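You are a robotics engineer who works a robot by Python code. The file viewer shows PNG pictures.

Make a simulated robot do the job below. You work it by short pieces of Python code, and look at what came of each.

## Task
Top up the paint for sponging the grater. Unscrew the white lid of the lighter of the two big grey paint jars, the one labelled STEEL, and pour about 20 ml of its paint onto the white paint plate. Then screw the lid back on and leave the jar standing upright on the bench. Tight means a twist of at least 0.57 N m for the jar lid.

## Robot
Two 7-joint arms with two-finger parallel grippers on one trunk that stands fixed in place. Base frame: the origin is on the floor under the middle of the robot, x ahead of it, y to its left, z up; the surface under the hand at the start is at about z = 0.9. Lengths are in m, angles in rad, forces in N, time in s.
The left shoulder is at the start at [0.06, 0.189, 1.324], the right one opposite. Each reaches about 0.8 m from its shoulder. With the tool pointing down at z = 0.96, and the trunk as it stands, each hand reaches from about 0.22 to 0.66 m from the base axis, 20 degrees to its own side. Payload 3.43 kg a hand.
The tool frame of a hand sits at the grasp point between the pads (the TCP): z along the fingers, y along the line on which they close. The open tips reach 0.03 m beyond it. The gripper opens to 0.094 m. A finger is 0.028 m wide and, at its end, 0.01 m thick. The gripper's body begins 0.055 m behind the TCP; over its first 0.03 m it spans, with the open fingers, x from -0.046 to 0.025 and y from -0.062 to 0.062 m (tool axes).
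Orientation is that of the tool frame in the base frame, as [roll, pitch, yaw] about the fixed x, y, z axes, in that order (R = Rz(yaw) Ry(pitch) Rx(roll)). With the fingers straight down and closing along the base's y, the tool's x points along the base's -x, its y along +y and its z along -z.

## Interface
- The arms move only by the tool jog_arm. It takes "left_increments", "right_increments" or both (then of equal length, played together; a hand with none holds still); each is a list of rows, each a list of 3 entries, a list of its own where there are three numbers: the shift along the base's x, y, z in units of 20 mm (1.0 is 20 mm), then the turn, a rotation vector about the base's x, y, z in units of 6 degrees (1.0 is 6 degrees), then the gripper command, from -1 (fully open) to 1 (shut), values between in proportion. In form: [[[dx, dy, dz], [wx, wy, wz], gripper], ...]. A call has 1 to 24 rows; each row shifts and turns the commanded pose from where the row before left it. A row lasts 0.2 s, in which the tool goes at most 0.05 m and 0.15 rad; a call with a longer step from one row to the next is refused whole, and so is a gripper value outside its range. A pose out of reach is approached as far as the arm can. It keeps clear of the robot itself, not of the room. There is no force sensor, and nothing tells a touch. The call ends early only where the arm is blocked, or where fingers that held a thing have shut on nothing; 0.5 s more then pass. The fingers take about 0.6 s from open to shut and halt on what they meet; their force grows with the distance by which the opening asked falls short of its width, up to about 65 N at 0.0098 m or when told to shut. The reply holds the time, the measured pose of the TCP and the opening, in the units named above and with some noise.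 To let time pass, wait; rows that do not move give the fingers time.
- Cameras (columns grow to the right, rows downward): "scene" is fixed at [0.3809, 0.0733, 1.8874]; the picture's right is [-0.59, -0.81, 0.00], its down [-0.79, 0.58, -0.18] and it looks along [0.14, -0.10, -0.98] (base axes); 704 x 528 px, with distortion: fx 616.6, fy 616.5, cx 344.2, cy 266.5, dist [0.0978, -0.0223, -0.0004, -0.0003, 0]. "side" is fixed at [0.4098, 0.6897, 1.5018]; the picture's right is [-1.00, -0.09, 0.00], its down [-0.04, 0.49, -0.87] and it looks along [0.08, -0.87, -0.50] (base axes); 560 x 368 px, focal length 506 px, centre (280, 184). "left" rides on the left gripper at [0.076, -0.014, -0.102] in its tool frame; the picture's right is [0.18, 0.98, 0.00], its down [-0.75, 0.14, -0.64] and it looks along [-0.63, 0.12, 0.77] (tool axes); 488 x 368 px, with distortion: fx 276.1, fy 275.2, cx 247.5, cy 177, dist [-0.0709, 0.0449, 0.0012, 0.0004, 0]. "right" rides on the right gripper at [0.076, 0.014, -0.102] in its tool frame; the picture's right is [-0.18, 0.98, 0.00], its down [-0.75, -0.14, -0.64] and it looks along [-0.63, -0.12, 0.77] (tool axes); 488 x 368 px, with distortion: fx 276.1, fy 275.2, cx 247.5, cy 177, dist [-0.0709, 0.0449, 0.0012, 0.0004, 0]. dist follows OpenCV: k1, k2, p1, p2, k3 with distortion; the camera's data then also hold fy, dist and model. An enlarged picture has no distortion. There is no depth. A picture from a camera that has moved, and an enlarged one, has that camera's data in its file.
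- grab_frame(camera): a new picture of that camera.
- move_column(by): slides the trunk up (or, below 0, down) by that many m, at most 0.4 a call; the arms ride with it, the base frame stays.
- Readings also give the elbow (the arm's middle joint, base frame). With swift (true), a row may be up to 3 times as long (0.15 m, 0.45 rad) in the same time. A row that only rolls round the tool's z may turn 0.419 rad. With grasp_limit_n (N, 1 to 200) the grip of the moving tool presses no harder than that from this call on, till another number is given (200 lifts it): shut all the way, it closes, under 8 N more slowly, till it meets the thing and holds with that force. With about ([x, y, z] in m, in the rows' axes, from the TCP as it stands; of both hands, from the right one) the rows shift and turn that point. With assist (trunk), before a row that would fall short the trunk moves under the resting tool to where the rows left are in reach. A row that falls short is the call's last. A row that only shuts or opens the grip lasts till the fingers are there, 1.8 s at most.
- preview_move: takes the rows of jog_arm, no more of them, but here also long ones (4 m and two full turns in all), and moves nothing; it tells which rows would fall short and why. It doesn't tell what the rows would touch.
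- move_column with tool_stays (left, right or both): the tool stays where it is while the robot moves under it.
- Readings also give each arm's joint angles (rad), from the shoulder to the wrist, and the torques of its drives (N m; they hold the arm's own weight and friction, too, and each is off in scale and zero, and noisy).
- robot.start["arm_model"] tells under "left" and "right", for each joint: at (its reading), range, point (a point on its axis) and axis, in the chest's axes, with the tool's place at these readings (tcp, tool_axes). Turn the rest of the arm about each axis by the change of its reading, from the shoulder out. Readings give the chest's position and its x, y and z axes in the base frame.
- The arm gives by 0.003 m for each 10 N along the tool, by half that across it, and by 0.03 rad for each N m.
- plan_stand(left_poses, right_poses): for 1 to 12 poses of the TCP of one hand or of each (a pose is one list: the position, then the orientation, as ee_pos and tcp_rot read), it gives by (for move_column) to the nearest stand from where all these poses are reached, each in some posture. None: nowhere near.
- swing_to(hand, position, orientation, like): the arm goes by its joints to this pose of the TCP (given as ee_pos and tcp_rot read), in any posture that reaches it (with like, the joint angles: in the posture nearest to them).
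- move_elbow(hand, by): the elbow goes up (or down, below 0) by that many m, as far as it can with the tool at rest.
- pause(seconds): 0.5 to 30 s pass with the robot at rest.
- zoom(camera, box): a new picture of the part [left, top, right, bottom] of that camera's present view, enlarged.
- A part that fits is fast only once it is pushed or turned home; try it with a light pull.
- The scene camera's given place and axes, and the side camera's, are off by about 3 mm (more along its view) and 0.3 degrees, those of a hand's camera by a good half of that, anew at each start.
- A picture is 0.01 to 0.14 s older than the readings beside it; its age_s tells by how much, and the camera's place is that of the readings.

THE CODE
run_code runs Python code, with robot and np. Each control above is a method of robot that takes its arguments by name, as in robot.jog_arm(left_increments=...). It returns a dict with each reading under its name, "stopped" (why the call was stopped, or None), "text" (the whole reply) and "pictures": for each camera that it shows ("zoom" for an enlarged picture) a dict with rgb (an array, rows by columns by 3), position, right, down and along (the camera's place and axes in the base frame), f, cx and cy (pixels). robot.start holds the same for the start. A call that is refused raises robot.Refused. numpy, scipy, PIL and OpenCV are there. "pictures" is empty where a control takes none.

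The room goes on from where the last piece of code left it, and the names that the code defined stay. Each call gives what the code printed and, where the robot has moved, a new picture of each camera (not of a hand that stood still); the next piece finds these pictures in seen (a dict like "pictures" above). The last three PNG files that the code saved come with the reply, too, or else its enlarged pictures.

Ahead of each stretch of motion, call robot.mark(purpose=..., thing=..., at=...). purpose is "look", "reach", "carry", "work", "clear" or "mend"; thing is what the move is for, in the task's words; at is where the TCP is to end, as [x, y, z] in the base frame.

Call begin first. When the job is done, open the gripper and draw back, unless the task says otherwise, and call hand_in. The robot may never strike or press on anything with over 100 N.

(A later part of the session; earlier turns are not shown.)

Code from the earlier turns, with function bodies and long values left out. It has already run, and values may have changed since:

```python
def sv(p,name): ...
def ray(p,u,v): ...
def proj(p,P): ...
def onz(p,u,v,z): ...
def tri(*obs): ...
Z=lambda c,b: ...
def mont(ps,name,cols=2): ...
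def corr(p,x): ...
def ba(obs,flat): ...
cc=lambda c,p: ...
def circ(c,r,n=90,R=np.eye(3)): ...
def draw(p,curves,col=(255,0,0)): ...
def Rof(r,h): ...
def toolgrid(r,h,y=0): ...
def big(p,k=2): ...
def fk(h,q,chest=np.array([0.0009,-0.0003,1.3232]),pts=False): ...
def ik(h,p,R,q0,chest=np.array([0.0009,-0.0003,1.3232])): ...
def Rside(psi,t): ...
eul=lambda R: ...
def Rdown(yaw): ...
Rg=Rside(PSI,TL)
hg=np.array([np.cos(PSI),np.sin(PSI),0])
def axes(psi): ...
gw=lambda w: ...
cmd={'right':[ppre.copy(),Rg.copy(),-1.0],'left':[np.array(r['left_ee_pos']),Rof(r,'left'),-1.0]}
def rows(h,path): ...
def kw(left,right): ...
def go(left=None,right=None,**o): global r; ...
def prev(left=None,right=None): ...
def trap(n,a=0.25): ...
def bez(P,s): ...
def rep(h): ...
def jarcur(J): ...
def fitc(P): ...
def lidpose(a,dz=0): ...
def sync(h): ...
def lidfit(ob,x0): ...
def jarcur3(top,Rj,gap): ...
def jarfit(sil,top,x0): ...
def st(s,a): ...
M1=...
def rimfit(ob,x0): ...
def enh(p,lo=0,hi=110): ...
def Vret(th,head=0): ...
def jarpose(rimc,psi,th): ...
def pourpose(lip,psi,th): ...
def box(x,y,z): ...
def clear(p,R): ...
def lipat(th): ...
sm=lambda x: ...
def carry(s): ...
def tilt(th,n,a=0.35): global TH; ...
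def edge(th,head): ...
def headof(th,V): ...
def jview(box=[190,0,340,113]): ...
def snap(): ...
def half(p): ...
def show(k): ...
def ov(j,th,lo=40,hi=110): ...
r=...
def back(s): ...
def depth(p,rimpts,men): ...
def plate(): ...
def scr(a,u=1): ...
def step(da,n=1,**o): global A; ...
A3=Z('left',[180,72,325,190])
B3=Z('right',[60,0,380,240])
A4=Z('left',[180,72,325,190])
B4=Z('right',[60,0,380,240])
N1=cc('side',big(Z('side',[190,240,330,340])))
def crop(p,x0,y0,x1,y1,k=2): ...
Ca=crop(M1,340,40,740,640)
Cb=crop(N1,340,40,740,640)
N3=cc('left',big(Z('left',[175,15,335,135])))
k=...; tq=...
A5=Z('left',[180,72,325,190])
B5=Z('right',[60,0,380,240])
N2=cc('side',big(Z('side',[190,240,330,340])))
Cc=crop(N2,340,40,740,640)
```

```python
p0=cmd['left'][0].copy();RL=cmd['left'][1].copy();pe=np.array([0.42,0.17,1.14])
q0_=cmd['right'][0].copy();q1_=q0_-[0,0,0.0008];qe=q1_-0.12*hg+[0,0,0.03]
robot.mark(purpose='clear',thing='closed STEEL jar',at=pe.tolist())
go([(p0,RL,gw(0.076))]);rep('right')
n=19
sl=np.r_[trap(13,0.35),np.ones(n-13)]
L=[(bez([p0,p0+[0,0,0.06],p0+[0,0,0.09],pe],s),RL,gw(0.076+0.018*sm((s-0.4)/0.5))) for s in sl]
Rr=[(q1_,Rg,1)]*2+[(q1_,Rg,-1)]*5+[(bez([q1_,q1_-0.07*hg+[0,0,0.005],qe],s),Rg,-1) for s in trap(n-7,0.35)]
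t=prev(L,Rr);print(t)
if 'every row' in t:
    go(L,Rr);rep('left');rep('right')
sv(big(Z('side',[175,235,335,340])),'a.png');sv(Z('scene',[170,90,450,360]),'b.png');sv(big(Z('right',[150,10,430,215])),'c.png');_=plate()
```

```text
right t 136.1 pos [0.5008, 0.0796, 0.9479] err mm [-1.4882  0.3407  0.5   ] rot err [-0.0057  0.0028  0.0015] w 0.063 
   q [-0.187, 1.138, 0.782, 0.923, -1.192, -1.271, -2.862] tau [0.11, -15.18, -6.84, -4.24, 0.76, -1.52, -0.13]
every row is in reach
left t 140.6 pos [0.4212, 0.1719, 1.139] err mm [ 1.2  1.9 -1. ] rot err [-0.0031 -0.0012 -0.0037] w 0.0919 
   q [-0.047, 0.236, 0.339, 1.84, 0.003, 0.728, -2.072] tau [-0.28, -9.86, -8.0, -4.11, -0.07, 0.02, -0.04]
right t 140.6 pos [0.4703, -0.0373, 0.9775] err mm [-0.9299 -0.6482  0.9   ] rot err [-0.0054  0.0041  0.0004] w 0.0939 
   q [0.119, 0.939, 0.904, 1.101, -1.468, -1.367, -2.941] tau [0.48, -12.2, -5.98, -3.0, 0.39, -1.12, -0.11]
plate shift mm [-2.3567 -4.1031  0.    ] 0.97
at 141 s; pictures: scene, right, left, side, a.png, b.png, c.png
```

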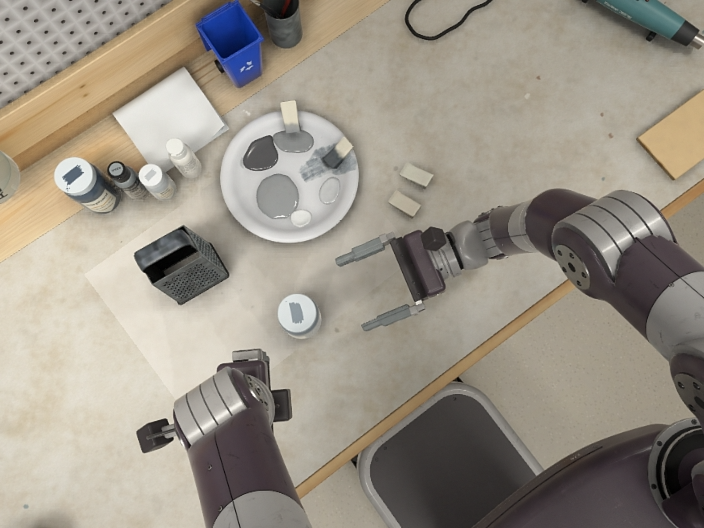

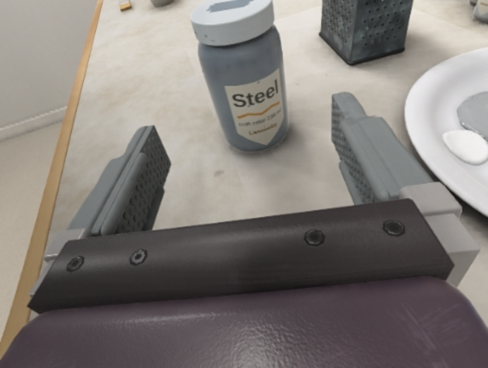

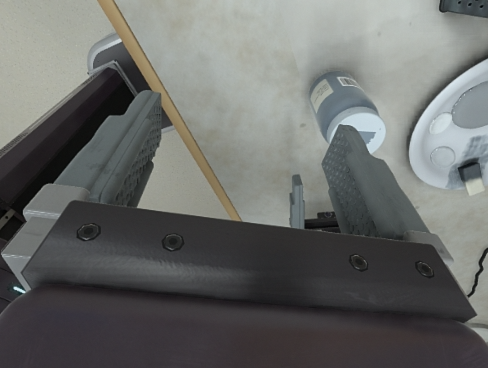

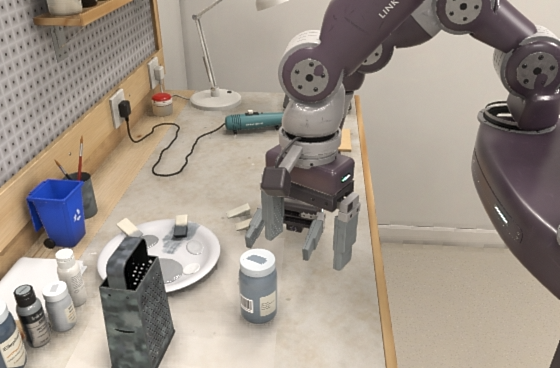

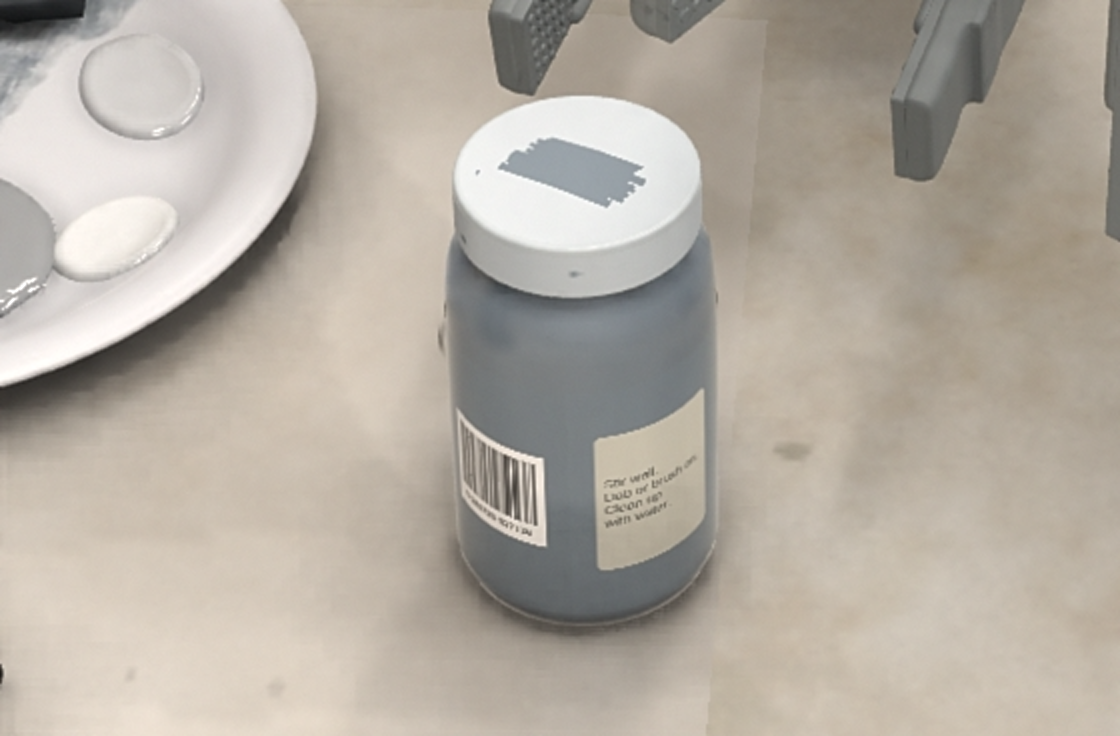

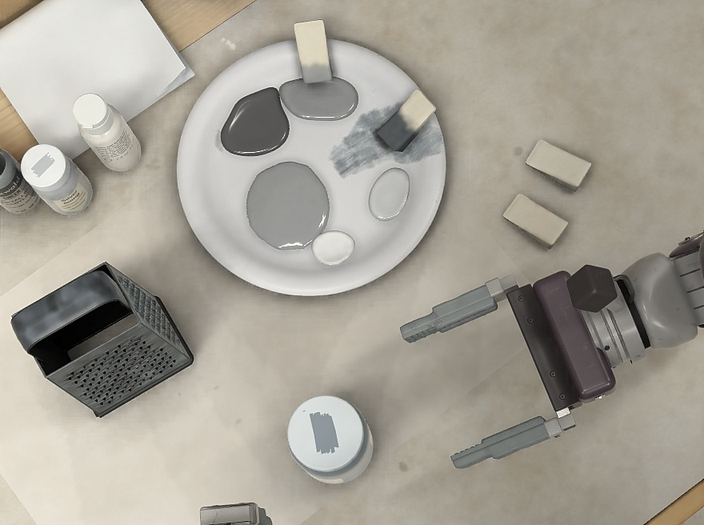

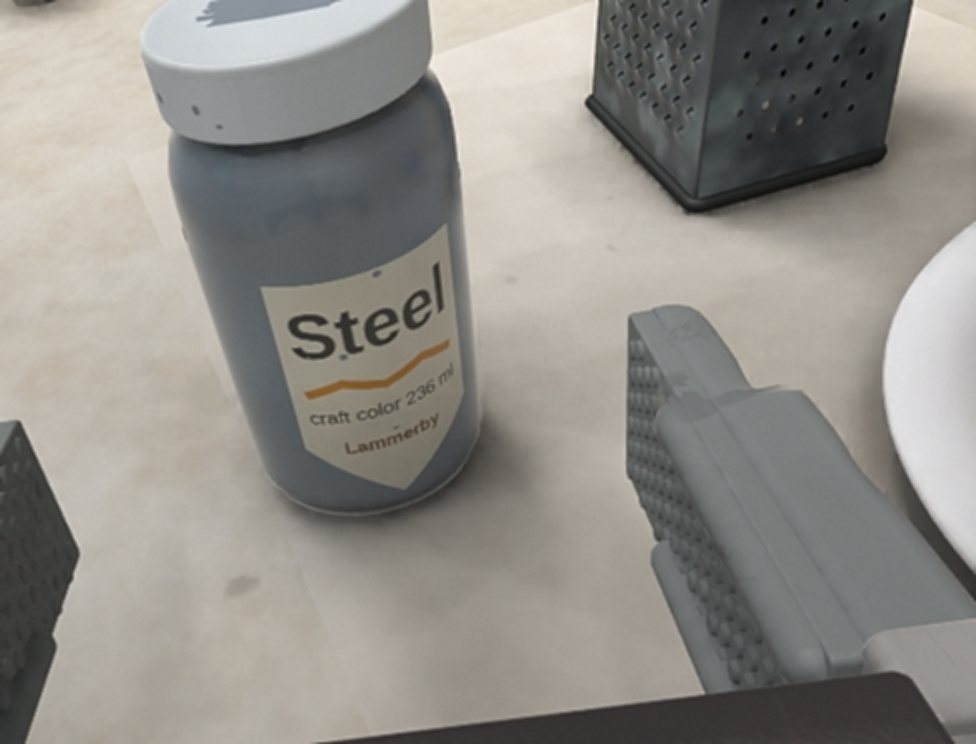

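Request:
hand_in()

```text
Handed in.
```

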